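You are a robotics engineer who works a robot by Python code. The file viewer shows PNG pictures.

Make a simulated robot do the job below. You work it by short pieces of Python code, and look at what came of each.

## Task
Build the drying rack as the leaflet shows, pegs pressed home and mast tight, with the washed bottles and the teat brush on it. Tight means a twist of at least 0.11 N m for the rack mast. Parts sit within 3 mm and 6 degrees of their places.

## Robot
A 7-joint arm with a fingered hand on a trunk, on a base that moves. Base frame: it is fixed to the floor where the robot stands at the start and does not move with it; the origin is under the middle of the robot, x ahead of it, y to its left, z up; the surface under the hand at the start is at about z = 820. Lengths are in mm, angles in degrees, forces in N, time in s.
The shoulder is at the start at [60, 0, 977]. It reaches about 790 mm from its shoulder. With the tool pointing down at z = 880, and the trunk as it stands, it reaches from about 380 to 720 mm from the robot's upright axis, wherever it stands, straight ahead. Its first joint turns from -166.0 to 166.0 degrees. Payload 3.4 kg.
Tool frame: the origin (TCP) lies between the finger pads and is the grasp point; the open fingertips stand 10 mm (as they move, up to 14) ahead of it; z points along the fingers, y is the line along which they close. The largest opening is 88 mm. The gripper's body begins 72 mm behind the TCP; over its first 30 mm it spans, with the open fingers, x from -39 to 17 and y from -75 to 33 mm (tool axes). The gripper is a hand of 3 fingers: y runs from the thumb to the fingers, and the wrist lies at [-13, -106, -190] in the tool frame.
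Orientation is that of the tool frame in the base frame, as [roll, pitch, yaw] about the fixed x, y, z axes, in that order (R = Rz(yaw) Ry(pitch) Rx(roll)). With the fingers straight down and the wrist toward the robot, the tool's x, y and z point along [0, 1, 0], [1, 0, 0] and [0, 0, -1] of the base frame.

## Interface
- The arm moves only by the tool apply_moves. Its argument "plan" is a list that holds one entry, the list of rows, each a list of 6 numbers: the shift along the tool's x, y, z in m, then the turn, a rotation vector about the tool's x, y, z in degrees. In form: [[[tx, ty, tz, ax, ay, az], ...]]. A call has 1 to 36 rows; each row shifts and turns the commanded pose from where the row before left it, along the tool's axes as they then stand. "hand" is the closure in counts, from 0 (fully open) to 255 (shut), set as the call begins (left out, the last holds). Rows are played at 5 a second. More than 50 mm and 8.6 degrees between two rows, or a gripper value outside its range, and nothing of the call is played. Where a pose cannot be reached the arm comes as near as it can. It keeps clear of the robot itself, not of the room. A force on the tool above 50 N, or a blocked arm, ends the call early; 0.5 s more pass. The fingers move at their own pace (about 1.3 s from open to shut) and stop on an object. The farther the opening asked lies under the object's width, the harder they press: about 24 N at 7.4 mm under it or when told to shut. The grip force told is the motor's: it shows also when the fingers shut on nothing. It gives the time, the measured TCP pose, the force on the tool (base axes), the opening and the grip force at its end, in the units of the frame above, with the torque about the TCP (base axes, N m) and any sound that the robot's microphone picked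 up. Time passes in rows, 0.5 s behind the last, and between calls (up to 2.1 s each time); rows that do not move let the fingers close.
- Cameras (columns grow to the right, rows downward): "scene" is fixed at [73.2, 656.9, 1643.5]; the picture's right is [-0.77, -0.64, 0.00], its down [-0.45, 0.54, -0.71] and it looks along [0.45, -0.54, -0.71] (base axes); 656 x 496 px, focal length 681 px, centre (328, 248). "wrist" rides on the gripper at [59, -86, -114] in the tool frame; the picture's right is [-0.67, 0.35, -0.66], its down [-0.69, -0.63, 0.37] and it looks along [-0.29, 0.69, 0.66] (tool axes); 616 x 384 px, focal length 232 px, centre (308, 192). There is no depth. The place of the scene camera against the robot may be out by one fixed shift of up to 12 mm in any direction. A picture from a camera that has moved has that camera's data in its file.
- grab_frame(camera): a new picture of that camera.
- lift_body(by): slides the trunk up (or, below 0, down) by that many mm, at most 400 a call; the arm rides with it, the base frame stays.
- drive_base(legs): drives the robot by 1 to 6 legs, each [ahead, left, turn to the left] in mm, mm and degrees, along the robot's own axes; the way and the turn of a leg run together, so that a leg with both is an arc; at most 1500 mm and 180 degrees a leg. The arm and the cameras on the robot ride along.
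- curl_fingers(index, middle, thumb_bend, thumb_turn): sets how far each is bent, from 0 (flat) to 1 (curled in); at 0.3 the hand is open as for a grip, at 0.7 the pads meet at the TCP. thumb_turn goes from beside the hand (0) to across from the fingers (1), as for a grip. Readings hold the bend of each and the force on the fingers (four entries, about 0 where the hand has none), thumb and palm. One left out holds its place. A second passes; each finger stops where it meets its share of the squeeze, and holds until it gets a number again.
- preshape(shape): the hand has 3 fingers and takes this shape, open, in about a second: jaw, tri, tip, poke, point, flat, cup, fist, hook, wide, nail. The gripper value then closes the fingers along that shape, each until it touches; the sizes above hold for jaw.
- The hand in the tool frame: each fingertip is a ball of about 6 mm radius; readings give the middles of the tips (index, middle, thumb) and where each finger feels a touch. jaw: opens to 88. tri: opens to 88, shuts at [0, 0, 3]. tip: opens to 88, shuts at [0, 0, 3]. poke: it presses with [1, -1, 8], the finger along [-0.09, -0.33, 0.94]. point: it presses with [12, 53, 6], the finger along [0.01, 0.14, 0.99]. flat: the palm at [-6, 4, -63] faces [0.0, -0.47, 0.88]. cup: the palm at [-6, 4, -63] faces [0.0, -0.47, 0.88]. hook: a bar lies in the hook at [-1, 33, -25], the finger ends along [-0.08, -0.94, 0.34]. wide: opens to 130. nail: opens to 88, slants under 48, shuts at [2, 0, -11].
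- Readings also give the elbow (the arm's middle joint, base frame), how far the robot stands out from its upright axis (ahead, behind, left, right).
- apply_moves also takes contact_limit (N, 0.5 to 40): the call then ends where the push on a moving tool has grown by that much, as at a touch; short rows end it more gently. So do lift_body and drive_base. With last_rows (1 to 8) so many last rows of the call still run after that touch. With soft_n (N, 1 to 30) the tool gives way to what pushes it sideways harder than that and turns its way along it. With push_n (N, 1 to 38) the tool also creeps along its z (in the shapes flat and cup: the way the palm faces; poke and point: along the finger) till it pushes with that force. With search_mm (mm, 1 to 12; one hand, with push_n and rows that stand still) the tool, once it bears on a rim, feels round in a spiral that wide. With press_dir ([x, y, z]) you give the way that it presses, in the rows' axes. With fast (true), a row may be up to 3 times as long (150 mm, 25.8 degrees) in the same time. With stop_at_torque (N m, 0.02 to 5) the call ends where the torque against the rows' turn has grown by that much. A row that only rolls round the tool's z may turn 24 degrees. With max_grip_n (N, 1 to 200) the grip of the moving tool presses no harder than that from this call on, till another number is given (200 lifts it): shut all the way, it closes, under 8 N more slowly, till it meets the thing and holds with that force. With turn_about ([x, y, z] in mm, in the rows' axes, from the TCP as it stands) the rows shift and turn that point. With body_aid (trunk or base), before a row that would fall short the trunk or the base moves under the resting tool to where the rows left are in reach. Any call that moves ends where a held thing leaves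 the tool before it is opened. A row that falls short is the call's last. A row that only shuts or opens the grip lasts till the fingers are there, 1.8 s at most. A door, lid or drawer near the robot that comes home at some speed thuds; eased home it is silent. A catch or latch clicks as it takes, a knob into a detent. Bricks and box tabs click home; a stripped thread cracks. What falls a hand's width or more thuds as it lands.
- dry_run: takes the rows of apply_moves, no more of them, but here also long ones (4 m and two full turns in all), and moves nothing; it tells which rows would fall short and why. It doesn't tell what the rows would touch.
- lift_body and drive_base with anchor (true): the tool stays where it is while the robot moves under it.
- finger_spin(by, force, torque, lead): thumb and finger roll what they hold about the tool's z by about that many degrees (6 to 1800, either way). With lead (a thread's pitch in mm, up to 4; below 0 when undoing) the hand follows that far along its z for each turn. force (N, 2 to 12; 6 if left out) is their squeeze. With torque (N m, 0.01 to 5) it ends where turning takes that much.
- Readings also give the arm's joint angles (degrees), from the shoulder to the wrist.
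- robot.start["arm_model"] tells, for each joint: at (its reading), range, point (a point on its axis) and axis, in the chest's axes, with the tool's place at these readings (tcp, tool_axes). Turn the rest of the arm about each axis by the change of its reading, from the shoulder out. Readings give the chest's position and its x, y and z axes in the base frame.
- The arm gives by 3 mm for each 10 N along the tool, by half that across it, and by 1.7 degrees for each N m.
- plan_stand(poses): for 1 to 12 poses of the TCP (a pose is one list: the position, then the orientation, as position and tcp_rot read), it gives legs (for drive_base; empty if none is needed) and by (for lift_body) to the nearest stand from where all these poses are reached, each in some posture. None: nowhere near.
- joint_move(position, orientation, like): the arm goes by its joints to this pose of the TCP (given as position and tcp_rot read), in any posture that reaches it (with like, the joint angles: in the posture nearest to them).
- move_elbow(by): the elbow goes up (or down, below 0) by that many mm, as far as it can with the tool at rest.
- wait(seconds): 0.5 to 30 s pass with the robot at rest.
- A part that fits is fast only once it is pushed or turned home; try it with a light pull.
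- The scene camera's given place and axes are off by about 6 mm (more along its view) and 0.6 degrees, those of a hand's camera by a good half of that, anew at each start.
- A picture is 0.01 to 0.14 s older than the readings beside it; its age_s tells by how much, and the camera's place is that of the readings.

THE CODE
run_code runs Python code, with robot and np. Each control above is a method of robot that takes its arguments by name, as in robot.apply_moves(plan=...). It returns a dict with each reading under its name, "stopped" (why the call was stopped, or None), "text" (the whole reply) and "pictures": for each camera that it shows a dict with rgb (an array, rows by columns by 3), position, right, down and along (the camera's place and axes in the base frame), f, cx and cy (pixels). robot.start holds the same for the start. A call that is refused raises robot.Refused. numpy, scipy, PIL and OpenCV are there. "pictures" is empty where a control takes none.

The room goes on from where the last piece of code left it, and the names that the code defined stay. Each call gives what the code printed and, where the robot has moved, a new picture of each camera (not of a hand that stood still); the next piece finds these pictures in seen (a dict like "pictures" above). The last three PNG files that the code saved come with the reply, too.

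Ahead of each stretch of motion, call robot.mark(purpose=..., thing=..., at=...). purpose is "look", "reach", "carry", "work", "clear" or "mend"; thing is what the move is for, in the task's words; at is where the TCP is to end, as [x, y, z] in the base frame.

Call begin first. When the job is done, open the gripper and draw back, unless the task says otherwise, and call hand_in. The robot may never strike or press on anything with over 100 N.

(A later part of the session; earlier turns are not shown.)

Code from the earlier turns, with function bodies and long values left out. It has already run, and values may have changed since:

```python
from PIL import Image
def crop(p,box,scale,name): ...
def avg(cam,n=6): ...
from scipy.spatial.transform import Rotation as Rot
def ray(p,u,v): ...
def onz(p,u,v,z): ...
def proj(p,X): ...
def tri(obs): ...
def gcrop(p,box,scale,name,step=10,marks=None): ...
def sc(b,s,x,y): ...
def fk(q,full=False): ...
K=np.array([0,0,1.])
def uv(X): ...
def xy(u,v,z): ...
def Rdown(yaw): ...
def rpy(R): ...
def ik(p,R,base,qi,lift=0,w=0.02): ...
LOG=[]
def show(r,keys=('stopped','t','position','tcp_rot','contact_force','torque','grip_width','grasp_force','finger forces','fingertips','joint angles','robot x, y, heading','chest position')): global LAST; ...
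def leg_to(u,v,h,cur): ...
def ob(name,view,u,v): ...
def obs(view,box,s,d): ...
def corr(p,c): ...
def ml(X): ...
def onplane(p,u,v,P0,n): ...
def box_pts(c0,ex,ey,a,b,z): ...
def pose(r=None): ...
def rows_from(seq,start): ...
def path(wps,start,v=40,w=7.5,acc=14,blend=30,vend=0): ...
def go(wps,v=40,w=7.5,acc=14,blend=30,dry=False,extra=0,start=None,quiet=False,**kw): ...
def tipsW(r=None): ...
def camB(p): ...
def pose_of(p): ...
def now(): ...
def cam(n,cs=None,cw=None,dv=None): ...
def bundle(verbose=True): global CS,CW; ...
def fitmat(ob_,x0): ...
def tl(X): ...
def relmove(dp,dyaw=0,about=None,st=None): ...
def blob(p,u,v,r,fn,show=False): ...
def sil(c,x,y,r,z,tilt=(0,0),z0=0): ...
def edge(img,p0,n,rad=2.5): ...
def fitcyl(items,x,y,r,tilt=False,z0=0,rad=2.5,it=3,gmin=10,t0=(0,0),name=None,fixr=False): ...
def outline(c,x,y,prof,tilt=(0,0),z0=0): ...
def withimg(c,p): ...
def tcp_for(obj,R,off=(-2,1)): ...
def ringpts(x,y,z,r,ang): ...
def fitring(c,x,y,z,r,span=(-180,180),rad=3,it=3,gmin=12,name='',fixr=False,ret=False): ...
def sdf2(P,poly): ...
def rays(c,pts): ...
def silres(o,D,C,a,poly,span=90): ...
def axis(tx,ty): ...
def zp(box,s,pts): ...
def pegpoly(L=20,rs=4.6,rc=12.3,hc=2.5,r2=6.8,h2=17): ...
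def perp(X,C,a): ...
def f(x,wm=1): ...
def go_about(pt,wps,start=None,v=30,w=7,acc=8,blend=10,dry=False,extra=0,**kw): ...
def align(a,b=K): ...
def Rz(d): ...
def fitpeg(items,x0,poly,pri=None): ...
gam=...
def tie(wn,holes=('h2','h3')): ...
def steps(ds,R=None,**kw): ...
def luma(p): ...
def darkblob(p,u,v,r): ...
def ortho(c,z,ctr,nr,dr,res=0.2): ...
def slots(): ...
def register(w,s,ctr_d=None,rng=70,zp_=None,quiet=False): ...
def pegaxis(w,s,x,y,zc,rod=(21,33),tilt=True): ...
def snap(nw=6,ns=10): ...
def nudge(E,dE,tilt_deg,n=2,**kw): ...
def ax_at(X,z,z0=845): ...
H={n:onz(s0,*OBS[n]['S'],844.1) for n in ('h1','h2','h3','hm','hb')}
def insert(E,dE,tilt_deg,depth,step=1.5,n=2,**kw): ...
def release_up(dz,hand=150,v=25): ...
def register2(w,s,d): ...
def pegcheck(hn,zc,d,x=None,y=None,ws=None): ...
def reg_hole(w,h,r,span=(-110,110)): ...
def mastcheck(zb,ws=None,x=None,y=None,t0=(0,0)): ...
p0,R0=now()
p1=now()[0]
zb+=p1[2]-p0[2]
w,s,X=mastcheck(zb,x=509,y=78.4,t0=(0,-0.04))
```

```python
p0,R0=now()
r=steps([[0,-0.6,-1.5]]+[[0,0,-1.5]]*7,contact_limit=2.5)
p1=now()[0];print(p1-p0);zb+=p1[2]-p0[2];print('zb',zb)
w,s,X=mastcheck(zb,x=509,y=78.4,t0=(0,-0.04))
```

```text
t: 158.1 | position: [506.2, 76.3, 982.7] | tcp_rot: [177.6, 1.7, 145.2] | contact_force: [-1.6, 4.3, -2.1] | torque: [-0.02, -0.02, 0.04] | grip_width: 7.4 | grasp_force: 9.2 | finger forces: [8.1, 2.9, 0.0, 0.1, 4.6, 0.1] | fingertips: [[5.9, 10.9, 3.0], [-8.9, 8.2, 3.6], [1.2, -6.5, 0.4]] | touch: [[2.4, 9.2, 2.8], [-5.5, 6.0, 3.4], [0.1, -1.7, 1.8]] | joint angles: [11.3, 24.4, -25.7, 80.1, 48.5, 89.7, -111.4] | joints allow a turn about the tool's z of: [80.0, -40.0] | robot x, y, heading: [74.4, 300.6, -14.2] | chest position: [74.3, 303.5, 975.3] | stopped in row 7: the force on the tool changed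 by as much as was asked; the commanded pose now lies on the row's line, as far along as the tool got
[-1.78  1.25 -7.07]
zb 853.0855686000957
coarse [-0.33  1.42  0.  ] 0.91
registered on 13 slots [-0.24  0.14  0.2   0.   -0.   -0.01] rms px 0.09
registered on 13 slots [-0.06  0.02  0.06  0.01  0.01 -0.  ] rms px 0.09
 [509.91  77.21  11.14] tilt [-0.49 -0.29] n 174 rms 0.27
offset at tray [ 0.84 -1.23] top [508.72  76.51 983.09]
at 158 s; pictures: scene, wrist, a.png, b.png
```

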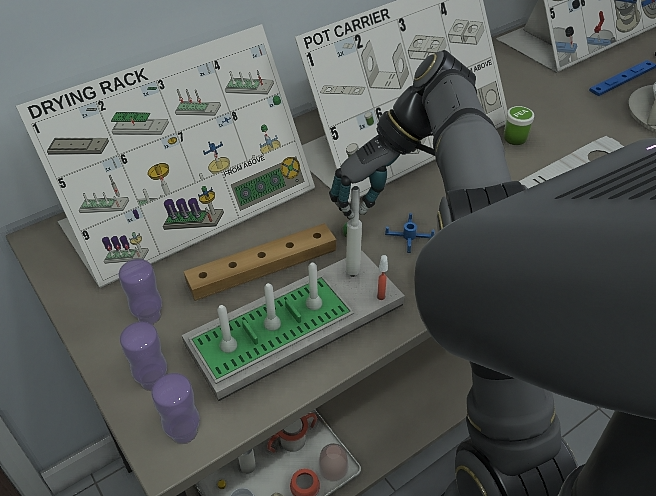

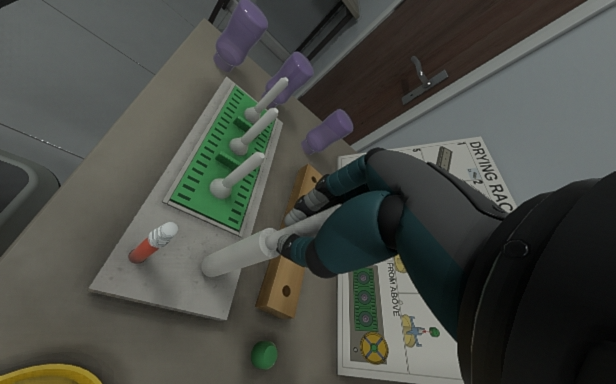

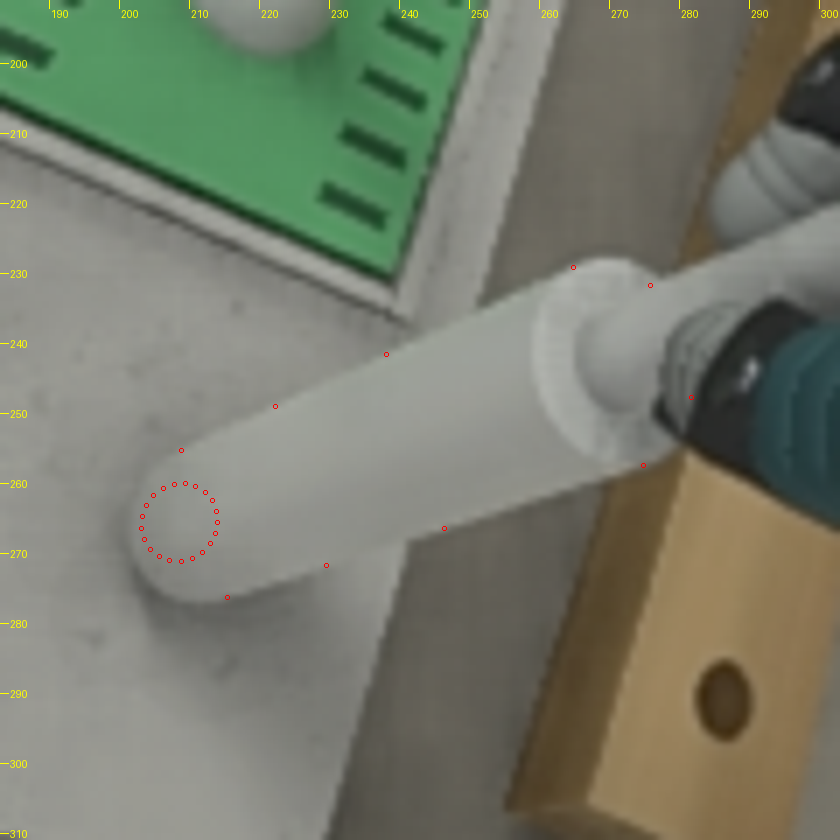

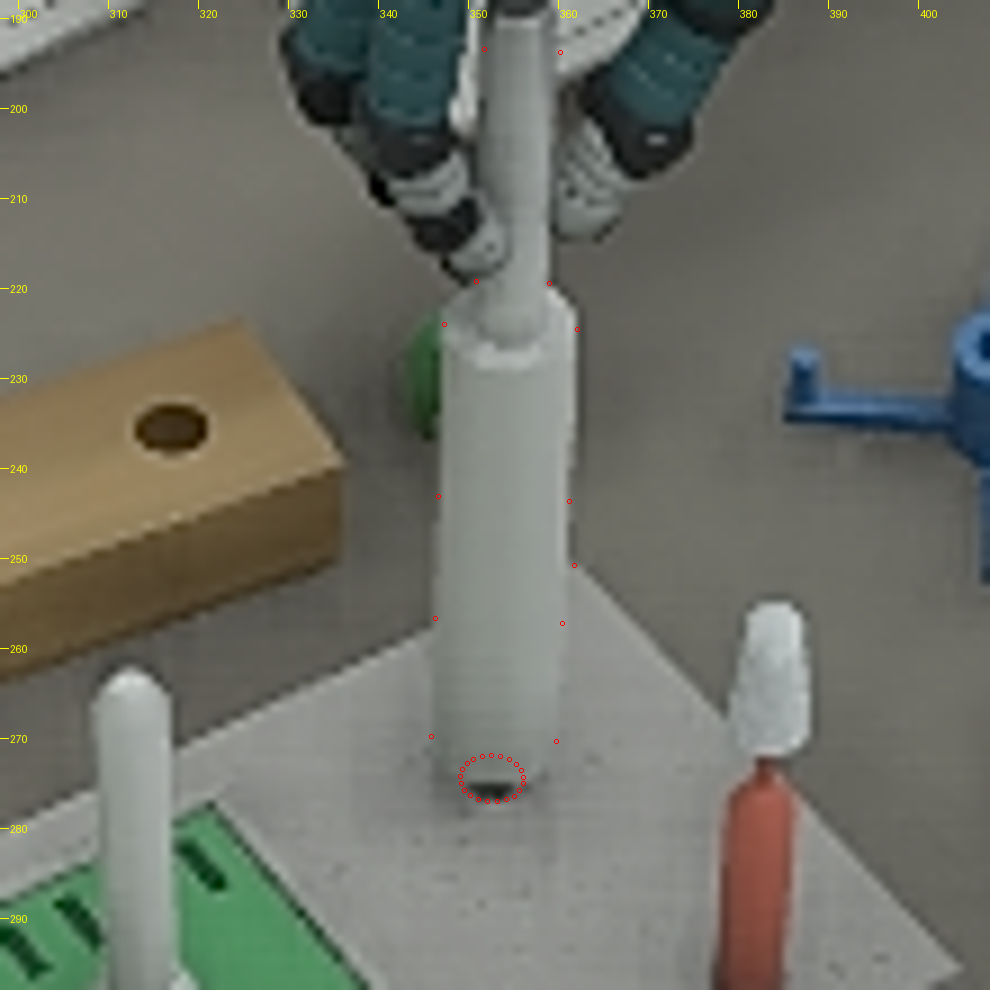

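```python
s_before=s
robot.mark(purpose='work',thing='rack mast',at=[509,78,983])
r=robot.preshape(shape='tip');show(r)
w,s,X=mastcheck(zb,x=509,y=78.4)
print(now())
for nm in ('h1','h2','h3'):
    h=H[nm];fitcyl([(w,875,925),(s,875,925)],h[0],h[1],6,name=nm)
```

```text
t: 159.0 | position: [508.2, 72.9, 981.7] | tcp_rot: [177.7, 1.7, 145.0] | contact_force: [3.6, -0.9, -2.2] | torque: [-0.01, 0.1, -0.06] | grip_width: 75.7 | grasp_force: 0.2 | finger forces: [0.0, 3.3, 0.1, 0.0, 0.0, 0.0] | fingertips: [[0.0, 48.0, 1.9], [-6.9, -3.6, -36.3], [-0.1, -45.2, 2.5]] | touch: [-, [-4.3, 5.3, -23.8], -] | joint angles: [11.5, 24.8, -25.8, 79.6, 48.6, 89.8, -111.4] | robot x, y, heading: [74.5, 300.5, -14.2] | chest position: [74.6, 302.7, 975.6]
coarse [0.05 3.4  0.  ] 0.9
registered on 13 slots [-0.38  0.1   0.38 -0.01  0.   -0.  ] rms px 0.09
registered on 13 slots [-0.12  0.    0.09  0.    0.01  0.  ] rms px 0.09
 [510.1   77.19  11.11] tilt [-0.76 -0.19] n 171 rms 0.26
offset at tray [ 1.03 -1.26] top [508.26  76.74 983.09]
(array([507.83,  73.2 , 981.42]), array([[-0.82,  0.57,  0.05],
       [ 0.57,  0.82,  0.02],
       [-0.03,  0.04, -1.  ]]))
h1 [559.2  304.01   5.89] tilt [0. 0.] n 100 rms 0.30
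h2 [536.82 235.4    6.06] tilt [0. 0.] n 100 rms 0.30
h3 [515.2  166.12   6.12] tilt [0. 0.] n 100 rms 0.34
at 159 s; pictures: scene, wrist, a.png, b.png
```

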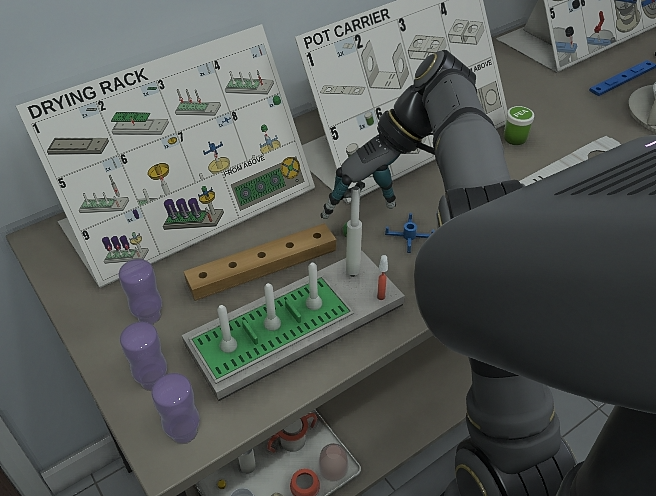

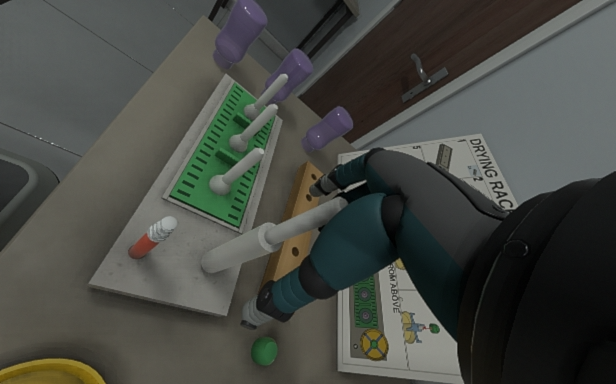

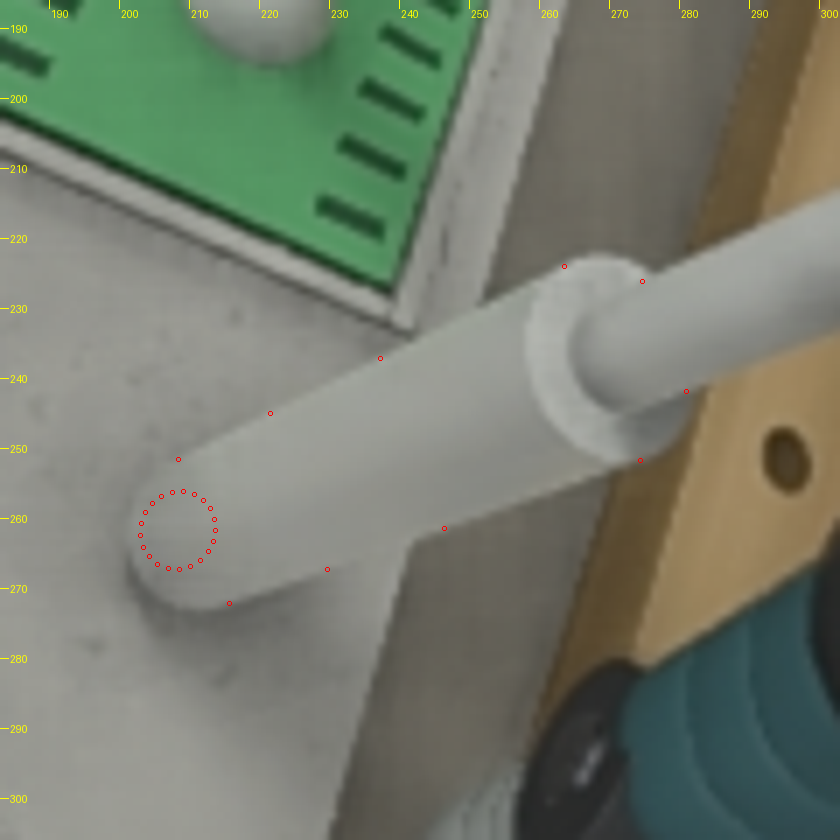

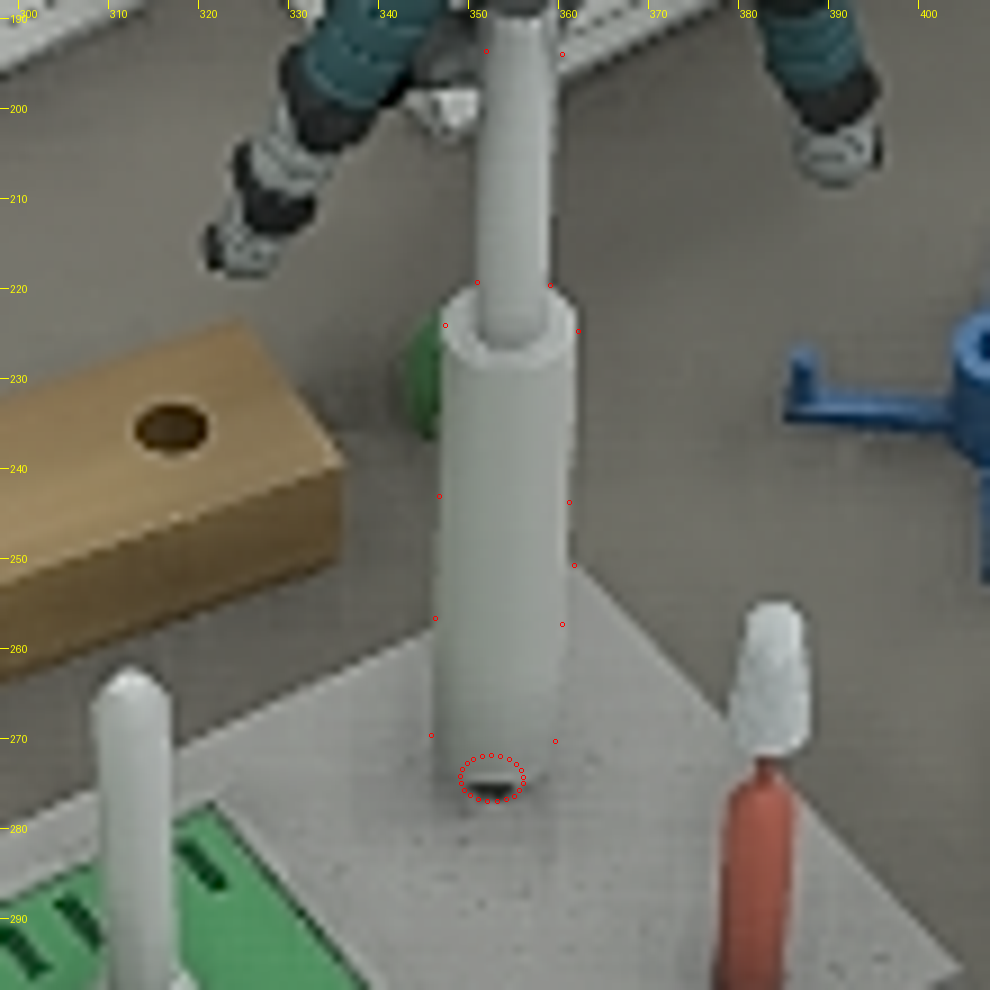

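```python
mk=lambda c,zs,r:[q for z in zs for q in proj(c,ringpts(508.5,76.8,z,r,np.arange(0,6.28,.4)))]
gcrop(gam(s,0.8),(330,165,385,235),14,'a.png',marks=mk(s,[953,1023],6))
gcrop(gam(w,0.7),(250,170,370,280),8,'b.png',marks=mk(w,[953,1023],6))
```

```text
at 159 s; pictures: a.png, b.png
```

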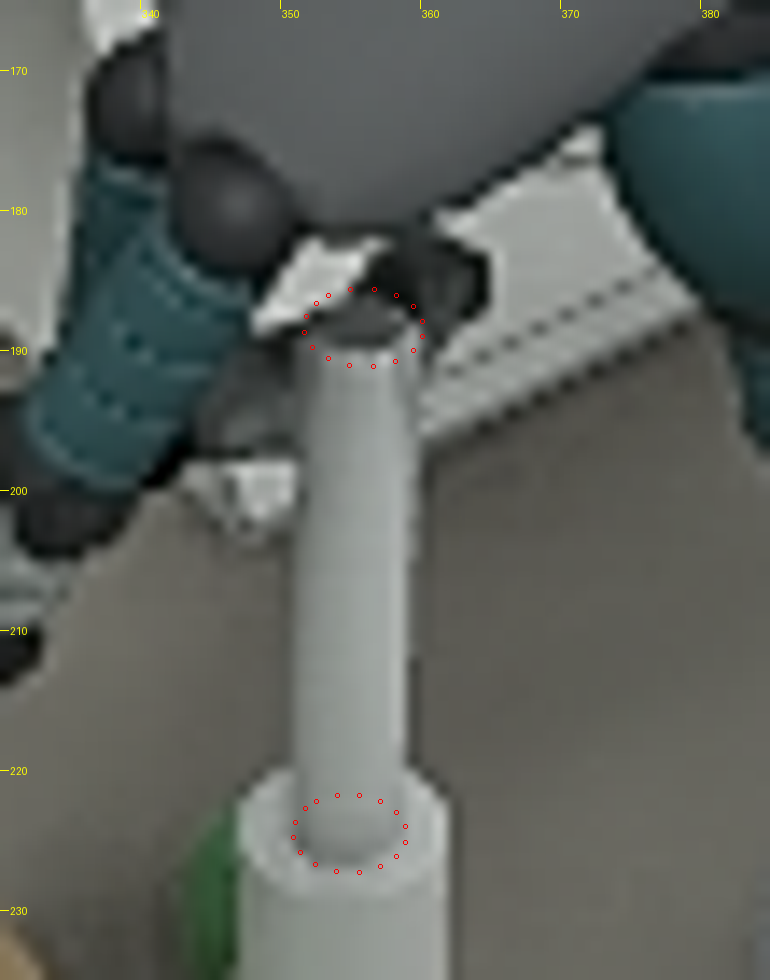

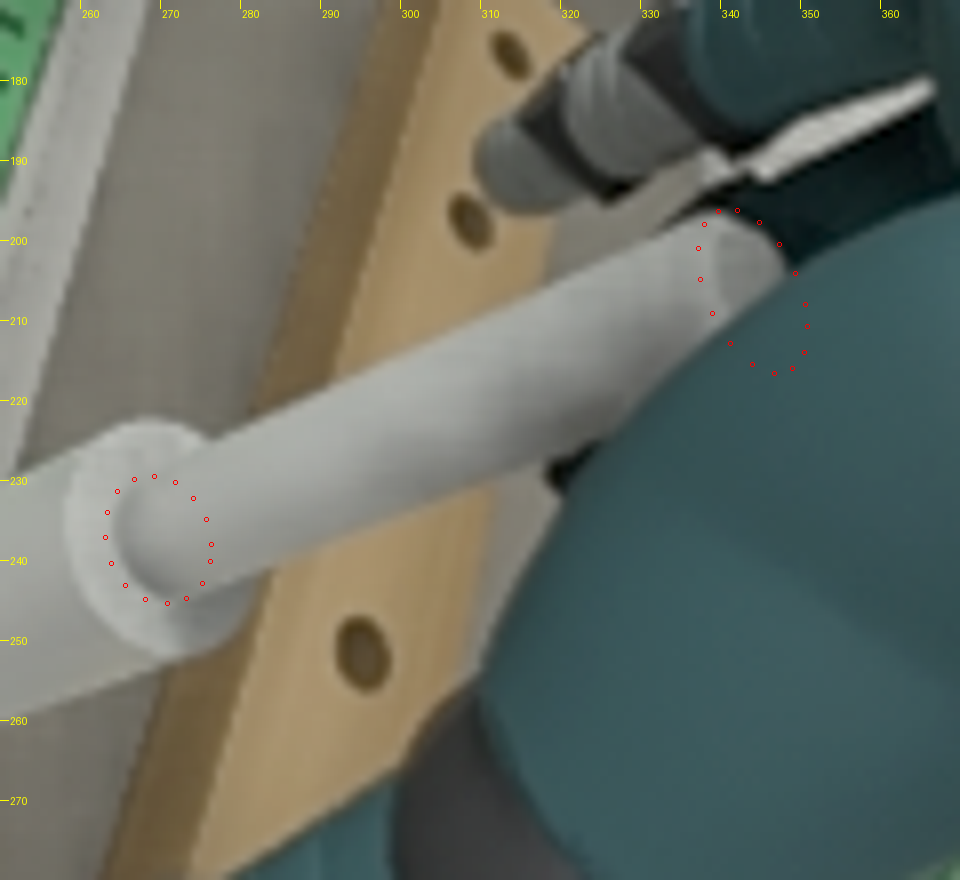

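```python
robot.mark(purpose='work',thing='rack mast',at=[509,79,1016])
Rm=Rdown(55)
st=now()
r=go([(np.array([509.5,74.5,1005.]),Rm),(np.array([509.3,79.2,1016.5]),Rm)],start=st,v=12,acc=6,blend=6,hand=165,extra=2)
w,s,X=mastcheck(zb,x=509.8,y=77.3)
print(now()[0])
gcrop(gam(s,0.8),(320,145,395,235),11,'a.png',marks=mk(s,[953,1023],6))
gcrop(gam(w,0.7),(220,170,370,290),7,'b.png',marks=mk(w,[953,1023],6))
```

```text
t: 161.2 | position: [507.5, 79.3, 1018.1] | tcp_rot: [180.0, 0.4, 144.9] | contact_force: [-0.2, 0.1, -0.4] | mean force: [0.15, -0.42, -0.28] | torque: [-0.02, 0.03, 0.02] | grip_width: 31.8 | grasp_force: 0.1 | finger forces: [0.1, 0.0, 0.0, 0.0, 0.0, 0.1] | fingertips: [[-0.1, 21.6, 3.2], [-6.8, -2.7, -40.4], [0.8, -22.9, 2.6]] | joint angles: [10.5, 24.1, -25.8, 73.0, 46.1, 94.4, -104.5] | joints allow a turn about the tool's z of: [210.0, -30.0] | robot x, y, heading: [74.4, 300.6, -14.2] | chest position: [75.2, 302.6, 975.3]
   rows 7 err [-1.8  0.1  1.6]
coarse [0.23 1.5  0.  ] 0.92
registered on 13 slots [-0.24  0.17  0.33 -0.03  0.01  0.03] rms px 0.12
registered on 13 slots [-0.1   0.    0.1  -0.01  0.01  0.02] rms px 0.11
 [510.04  77.1   11.14] tilt [-0.63 -0.15] n 174 rms 0.27
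offset at tray [ 0.97 -1.35] top [508.51  76.75 983.09]
[ 507.9    79.   1018.11]
at 161 s; pictures: scene, wrist, a.png, b.png
```

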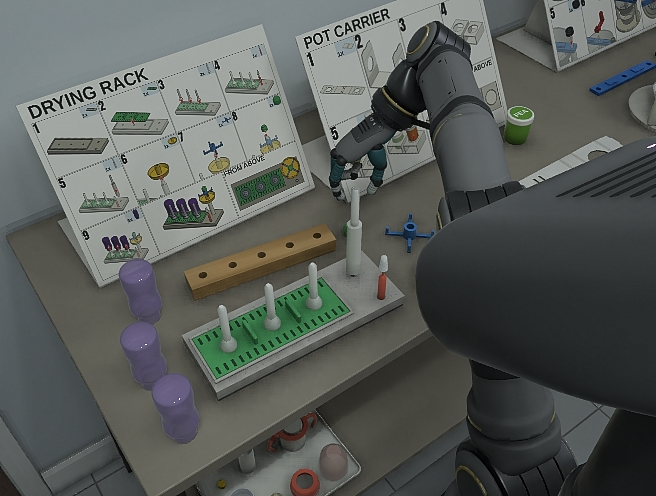

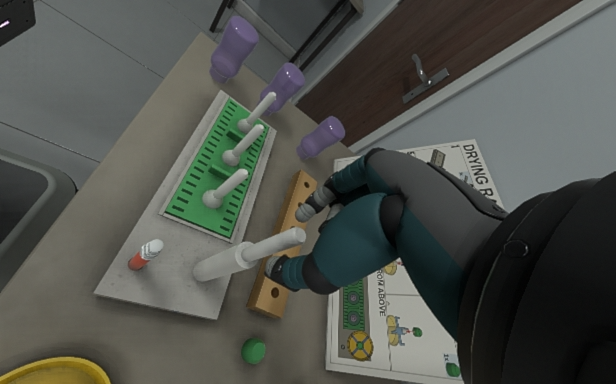

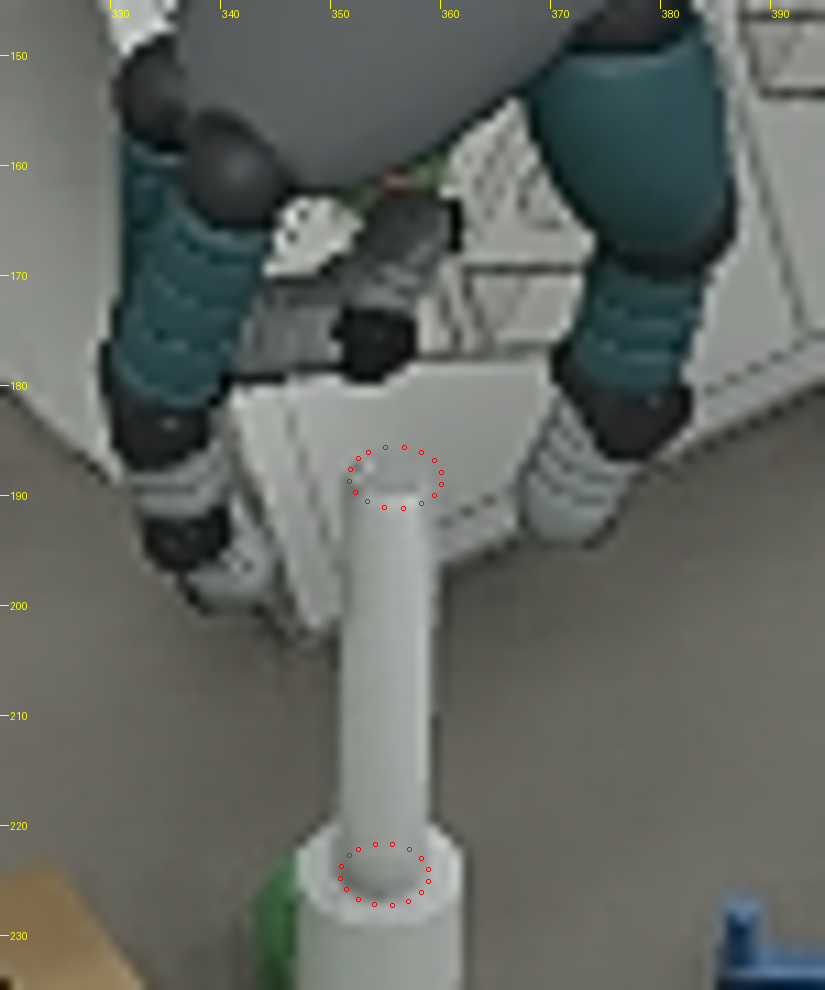

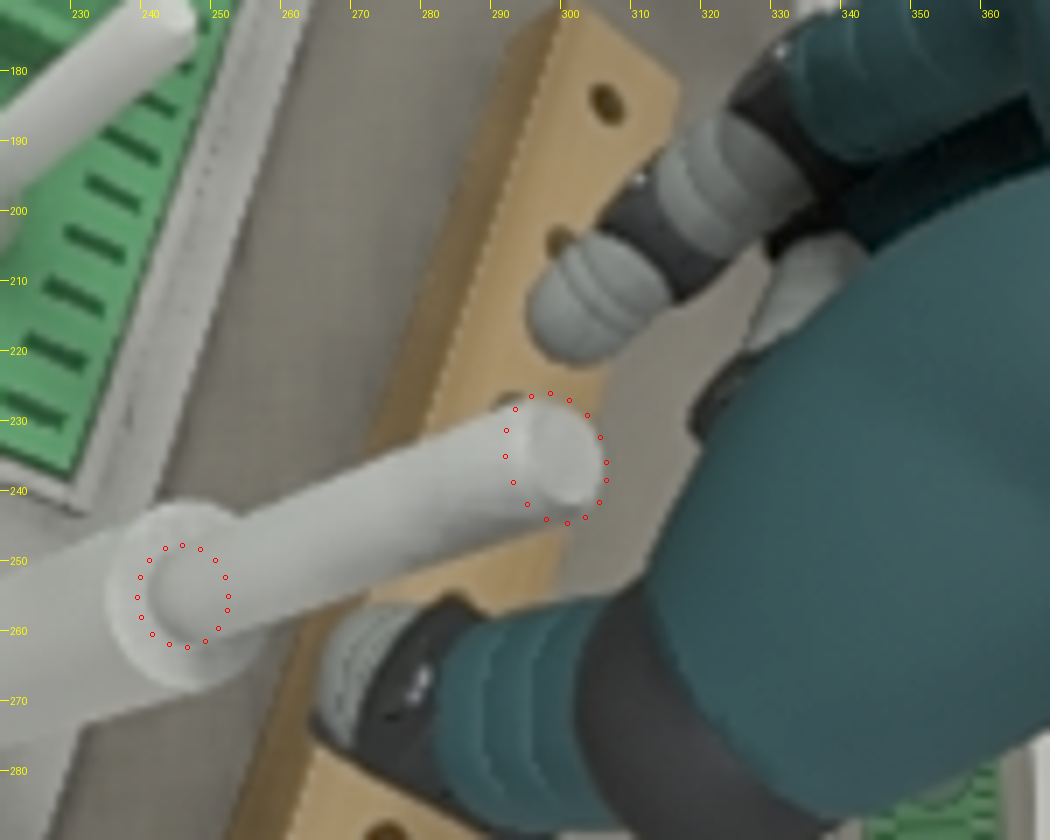

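```python
s_b=s;w_b=w
r=robot.finger_spin(by=720,force=6,lead=3);print(r['text']);LAST=r;LOG.append(r)
w,s,_=snap();w=register2(w,s,-72)
print(now()[0])
gcrop(gam(s,0.8),(320,165,395,290),8,'a.png',marks=mk(s,[953,1023],6))
gcrop(gam(w,0.7),(180,170,350,300),6,'b.png',marks=mk(w,[953,1023],6))
```

```text
t: 203.8
position: [508.2, 78.4, 1011.0]
tcp_rot: [180.0, 0.4, 144.9]
contact_force: [-1.1, 0.0, 0.0]
mean force: [-0.17, 0.01, 0.31]
torque: [0.02, 0.01, 0.02]
grip_width: 8.1
grasp_force: 0.1
shape: tip
bend: [0.63, 0.95, 0.68, 1.0]
finger forces: [0.0, 0.0, 0.0, 0.0, 0.0, 0.0]
fingertips: [[6.0, 12.4, 3.3], [-6.9, -3.0, -42.4], [-5.6, -12.7, 3.1]]
joint angles: [10.4, 24.1, -25.7, 74.1, 46.1, 93.5, -105.2]
elbow: [250.4, 222.1, 1201.1]
trunk travel left (down, up): [-449.0, 141.0]
robot x, y, heading: [74.4, 300.6, -14.2]
stands out: [513.0, 256.0, 264.0, 274.0]
chest position: [75.2, 302.6, 975.3]
chest axes: [[0.9695, -0.245, 0.0002], [0.245, 0.9695, -0.0003], [-0.0001, 0.0003, 1.0]]
fingers rolled: 723.0
strokes: 20
coarse [-1.36  1.49  0.  ] 0.93
registered on 13 slots [ 0.3   0.22 -0.84 -0.02  0.02  0.04] rms px 0.11
registered on 13 slots [ 0.06  0.03 -0.22 -0.    0.01  0.02] rms px 0.11
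[ 507.64   78.85 1010.72]
at 204 s; pictures: scene, wrist, a.png, b.png
```

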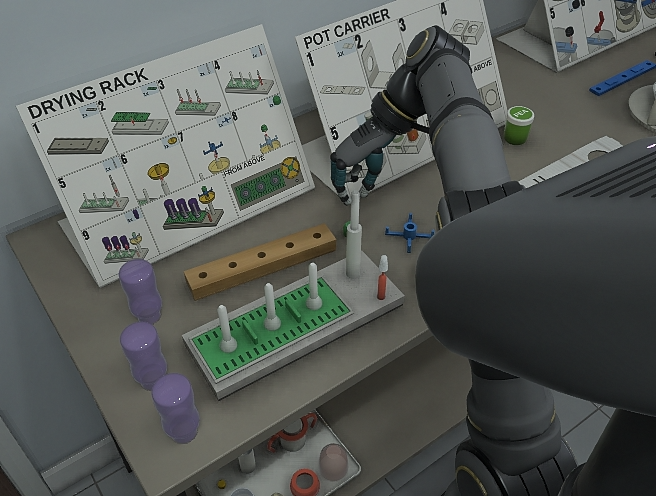

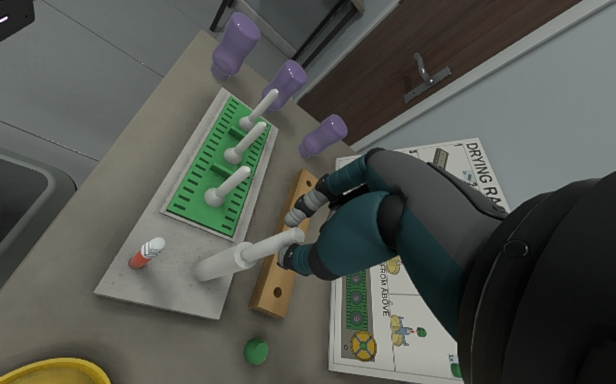

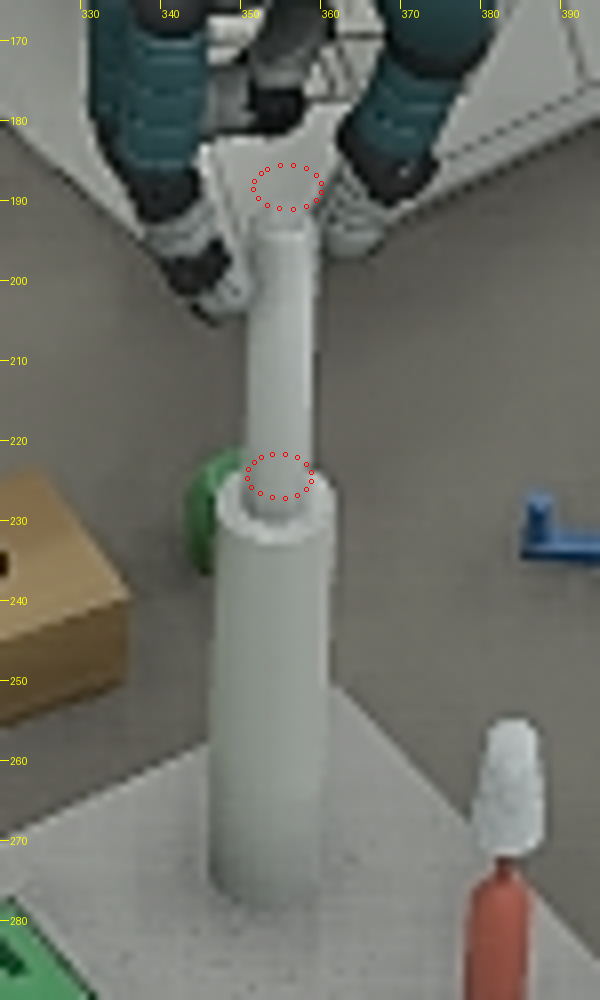

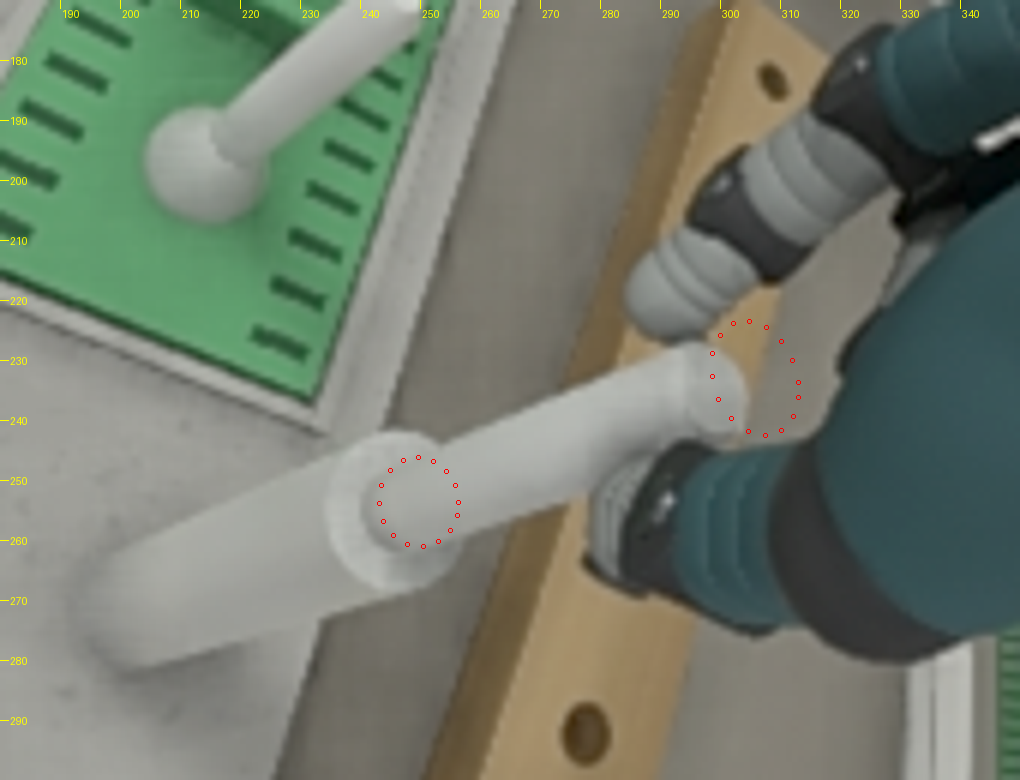

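```python
r=robot.finger_spin(by=400,force=8,lead=3,torque=0.15);print(r['text']);LAST=r;LOG.append(r)
w,s,_=snap();w=register2(w,s,-72)
print(now()[0])
gcrop(gam(s,0.8),(320,165,415,300),8,'a.png',marks=mk(s,[945,1015],6))
gcrop(gam(w,0.7),(170,170,350,320),6,'b.png',marks=mk(w,[945,1015],6))
```

```text
t: 245.6
position: [512.8, 87.3, 1009.7]
tcp_rot: [-179.6, 0.1, 55.0]
contact_force: [-2.2, 4.4, -0.5]
mean force: [-3.01, 5.02, 0.06]
torque: [0.0, -0.01, -0.06]
grip_width: 0.0
grasp_force: 20.0
shape: tip
bend: [0.74, 1.0, 0.68, 1.0]
finger forces: [0.0, 0.0, 0.0, 0.0, 0.1, 0.1]
fingertips: [[2.5, -4.8, 0.3], [-8.3, -2.5, -47.7], [-3.0, -6.8, 0.7]]
joint angles: [1.0, -4.1, -12.2, 107.1, -8.0, 40.9, 11.7]
elbow: [143.9, 275.9, 1240.0]
trunk travel left (down, up): [-449.0, 141.0]
robot x, y, heading: [74.4, 300.6, -14.2]
stands out: [516.0, 256.0, 264.0, 274.0]
chest position: [74.5, 302.9, 974.1]
chest axes: [[0.9695, -0.245, 0.0009], [0.245, 0.9695, -0.001], [-0.0007, 0.0012, 1.0]]
fingers rolled: 303.0
strokes: 8
stopped: the grip shut on nothing
coarse [-1.12  2.2   0.  ] 0.89
registered on 10 slots [-0.24  0.16  0.24  0.01 -0.01 -0.01] rms px 0.09
registered on 11 slots [-0.12  0.12  0.25 -0.01 -0.02  0.01] rms px 0.16
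[ 512.62   87.71 1009.74]
at 246 s; pictures: scene, wrist, a.png, b.png
```

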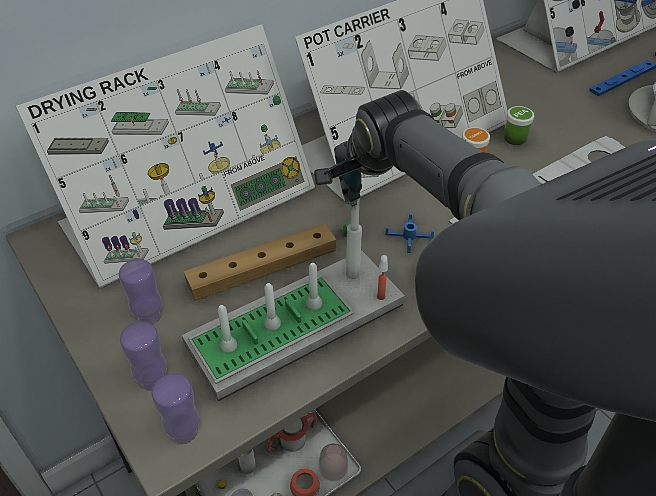

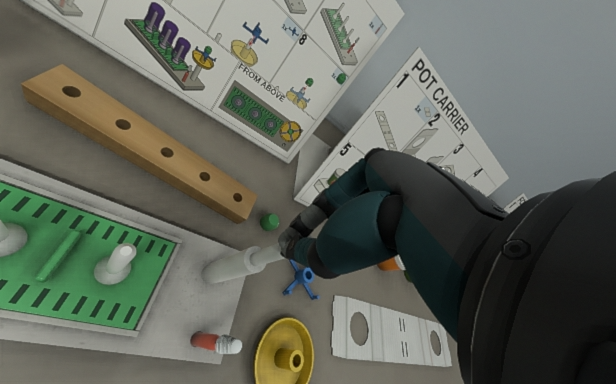

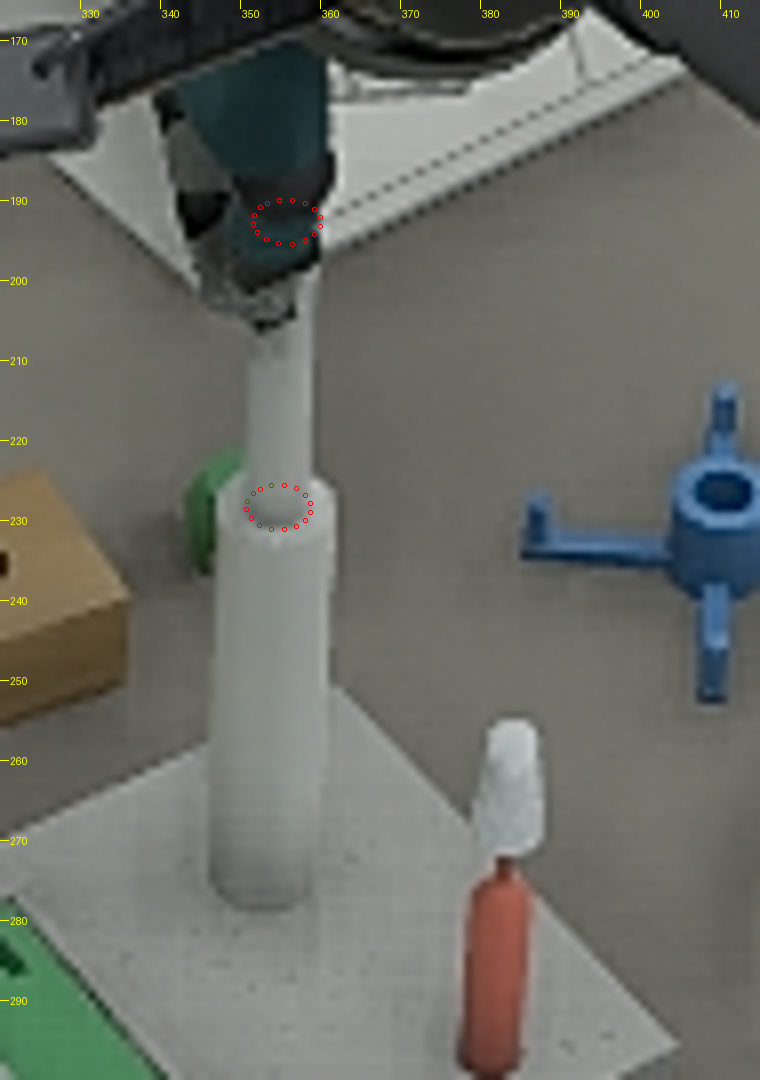

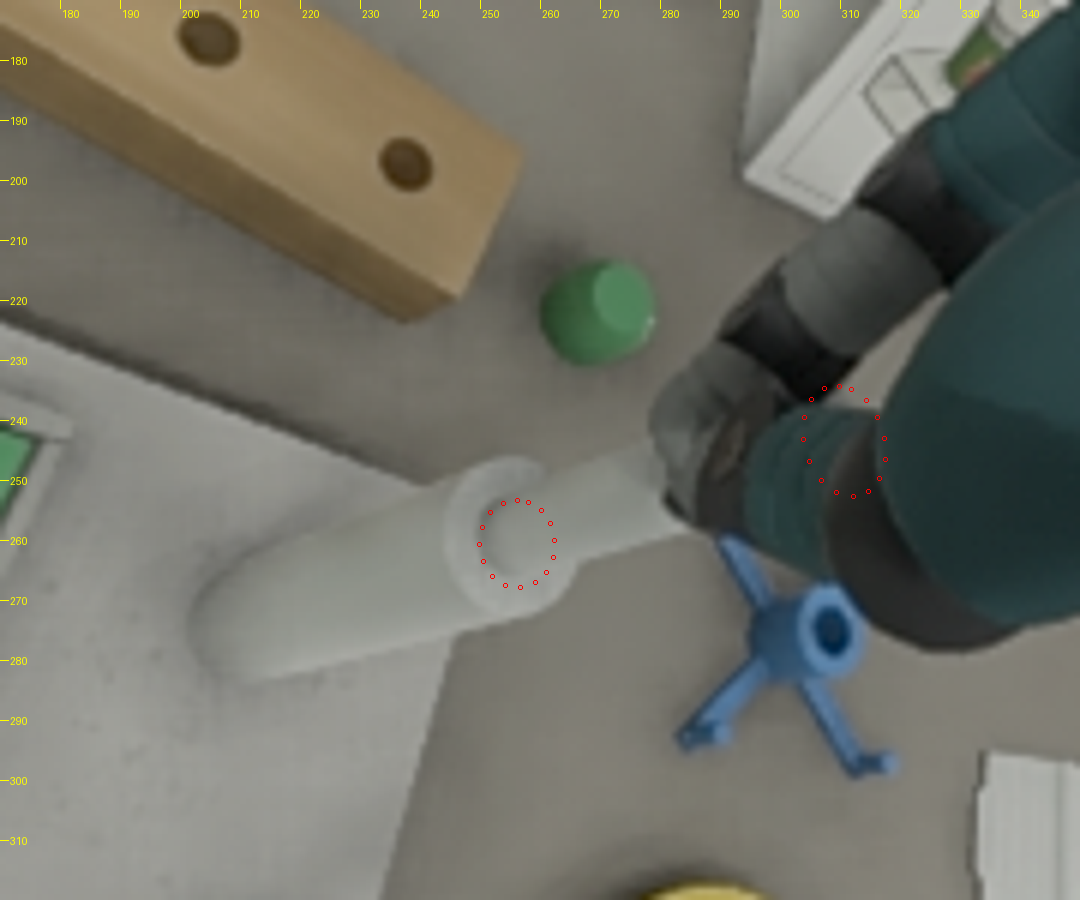

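```python
X=fitcyl([(w,852,938),(s,850,940)],509.8,77.3,11,tilt=True,z0=845,rad=4,it=4,gmin=6);print(ax_at(X,937))
def Rtilt(h,t):
    return Rdown(h)@Rot.from_euler('y',t,degrees=True).as_matrix()
print(Rtilt(-35,27).T@K, Rtilt(-35,-27).T@K)
st=now()
M=np.array([508.2,79.0,0])
for t in (27,):
  for h0 in (-35,):
    wps=[(M+K*1026,Rdown(h0)),(M+K*975,Rtilt(h0,t)),(M+K*937,Rtilt(h0,t)),(M+K*937,Rtilt(h0-45,t)),(M+K*937,Rtilt(h0-90,t))]
    go(wps,start=st,dry=True,w=8)
# other parts, seen in this wrist view
gcrop(gam(w,0.8),(230,240,350,384),7,'a.png')
gcrop(gam(w,0.8),(200,20,340,160),7,'b.png')
wM2=w;sM2=s
```

```text
[509.17  77.85  11.11] tilt [ 0.41 -1.29] n 172 rms 0.33
[509.83  75.78 937.  ]
[ 0.45  0.   -0.89] [-0.45  0.   -0.89]
19 every row is in reach
fingertips at the last pose, as now bent (base frame): [[514.0, 80.0, 939.0], [487.0, 96.0, 977.0], [511.0, 84.0, 935.0]]
at 246 s; pictures: scene, wrist, a.png, b.png
```

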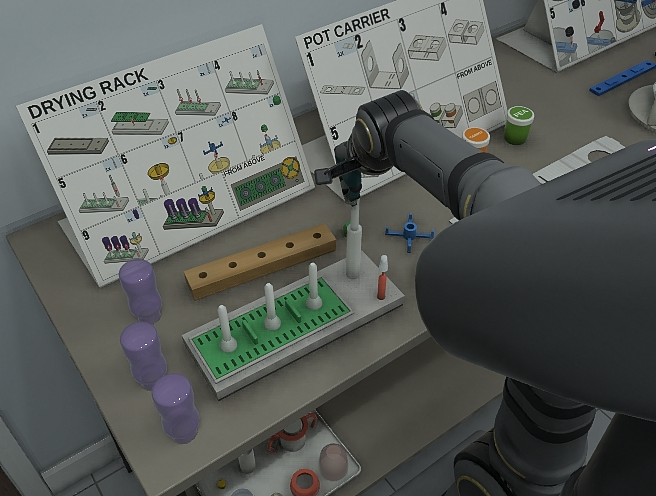

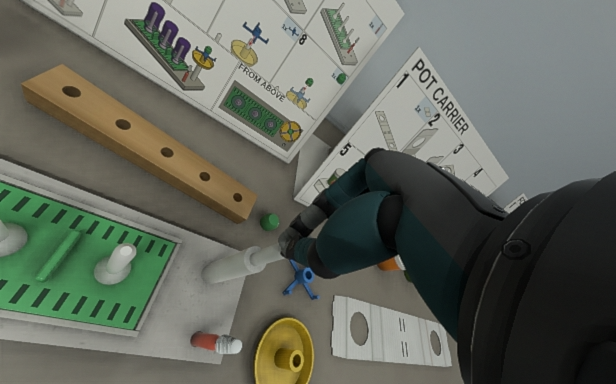

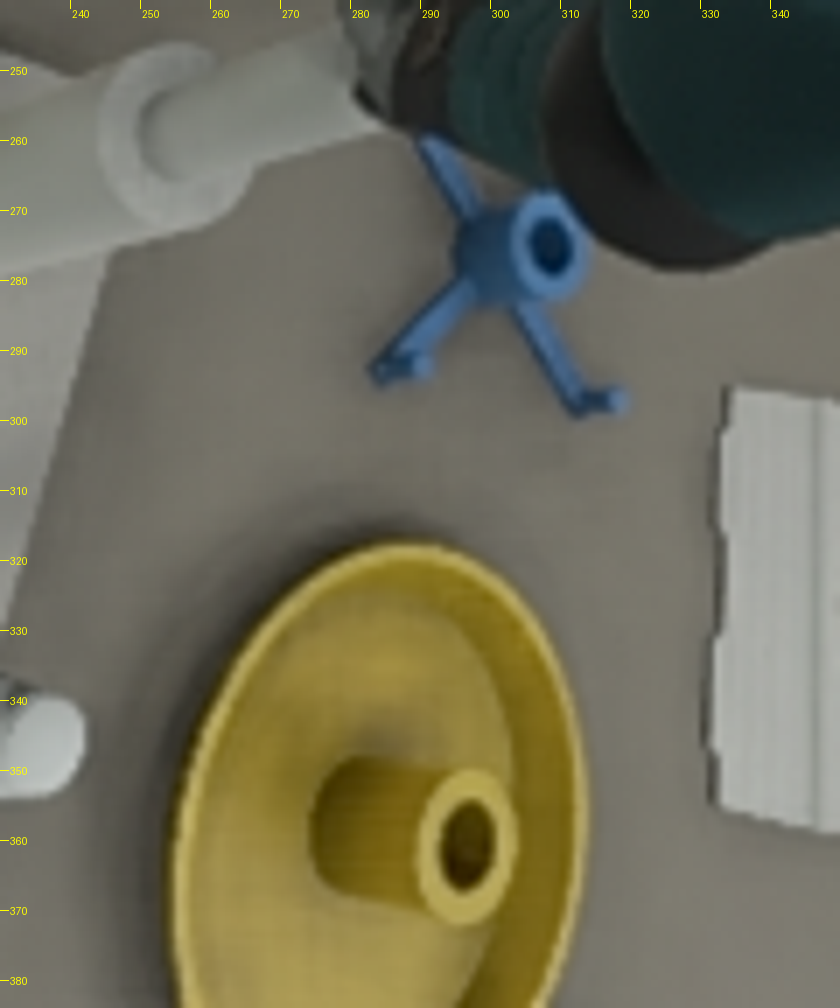

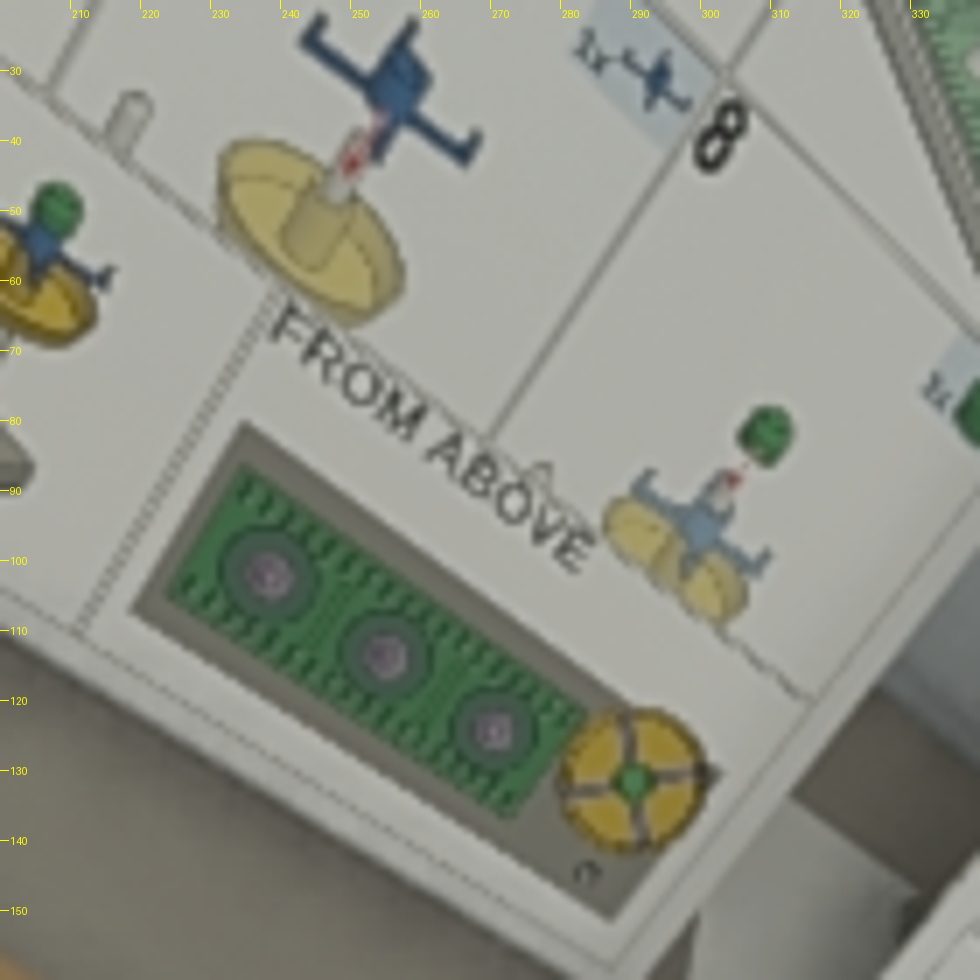

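```python
robot.mark(purpose='mend',thing='rack mast',at=[508,79,937])
r=steps([[-0.8,1.4,2],[-0.3,0.6,7],[-1,-2,8]],hand=150)
r=robot.preshape(shape='jaw');show(r)
st=now()
r=go([(M+K*1000,Rtilt(-35,12)),(M+K*965,Rtilt(-35,27)),(M+K*937.5,Rtilt(-35,27))],start=st,v=22,acc=8,blend=15,hand=125,contact_limit=None) if False else go([(M+K*1000,Rtilt(-35,12)),(M+K*965,Rtilt(-35,27)),(M+K*937.5,Rtilt(-35,27))],start=st,v=22,acc=8,blend=15,hand=125,extra=2)
w,s,_=snap()
p,R=now()
X0=fitcyl([(w,852,915)],508.2,79,11.1,rad=4,it=4,gmin=6,fixr=True,name='wrist only')
gcrop(gam(w,0.7),(180,170,380,330),5,'b.png',marks=outline(w,X0[0],X0[1],[(845,11),(880,11),(915,11),(945,11),(1000,6)]))
gcrop(gam(s,0.8),(310,165,415,300),8,'a.png')
print(p)
```

```text
t: 246.8 | position: [511.5, 84.1, 1027.8] | tcp_rot: [-179.7, 0.2, 55.0] | contact_force: [0.5, 0.6, 0.4] | torque: [0.01, 0.01, 0.01] | grip_width: 36.8 | grasp_force: 0.1 | finger forces: [0.0, 0.0, 0.1, 0.0, 0.0, 0.0] | fingertips: [[0.2, 23.8, 2.7], [-6.8, -2.6, -40.1], [0.5, -24.5, 1.5]] | joint angles: [1.1, -4.7, -12.3, 104.6, -7.6, 43.9, 10.9] | joints allow a turn about the tool's z of: [110.0, -120.0] | robot x, y, heading: [74.5, 300.5, -14.2] | chest position: [73.8, 302.9, 975.3]
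t: 247.7 | position: [511.6, 84.3, 1027.6] | tcp_rot: [-179.7, 0.2, 55.1] | contact_force: [0.6, 0.3, 0.2] | torque: [0.03, -0.03, -0.02] | grip_width: 84.0 | grasp_force: 0.1 | finger forces: [0.1, 0.0, 0.0, 0.0, 0.0, 0.0] | fingertips: [[4.0, 46.5, 2.9], [-8.7, 44.2, 3.8], [0.0, -48.7, 1.5]] | joint angles: [1.1, -4.7, -12.3, 104.6, -7.6, 43.9, 10.9] | robot x, y, heading: [74.4, 300.6, -14.2] | chest position: [73.8, 303.0, 975.3]
t: 249.8 | position: [507.8, 79.6, 937.5] | tcp_rot: [-179.8, -27.3, 54.8] | contact_force: [-0.5, 0.6, -0.9] | mean force: [-0.58, 0.1, -0.18] | torque: [0.02, 0.01, -0.02] | grip_width: 44.3 | grasp_force: 0.1 | finger forces: [0.0, 0.0, 0.0, 0.0, 0.0, 0.1] | fingertips: [[4.5, 27.4, 2.4], [-8.6, 27.9, 3.2], [-0.7, -28.0, 2.0]] | joint angles: [4.5, 2.5, -26.3, 119.4, 55.9, 35.2, -40.9] | joints allow a turn about the tool's z of: [10.0, -150.0] | robot x, y, heading: [74.4, 300.6, -14.2] | chest position: [73.8, 302.9, 975.3]
   rows 10 err [-0.4  0.6  0. ]
wrist only [509.06  79.37  11.1 ] tilt [0. 0.] n 47 rms 0.83
[507.9   79.65 937.6 ]
at 250 s; pictures: scene, wrist, b.png, a.png
```

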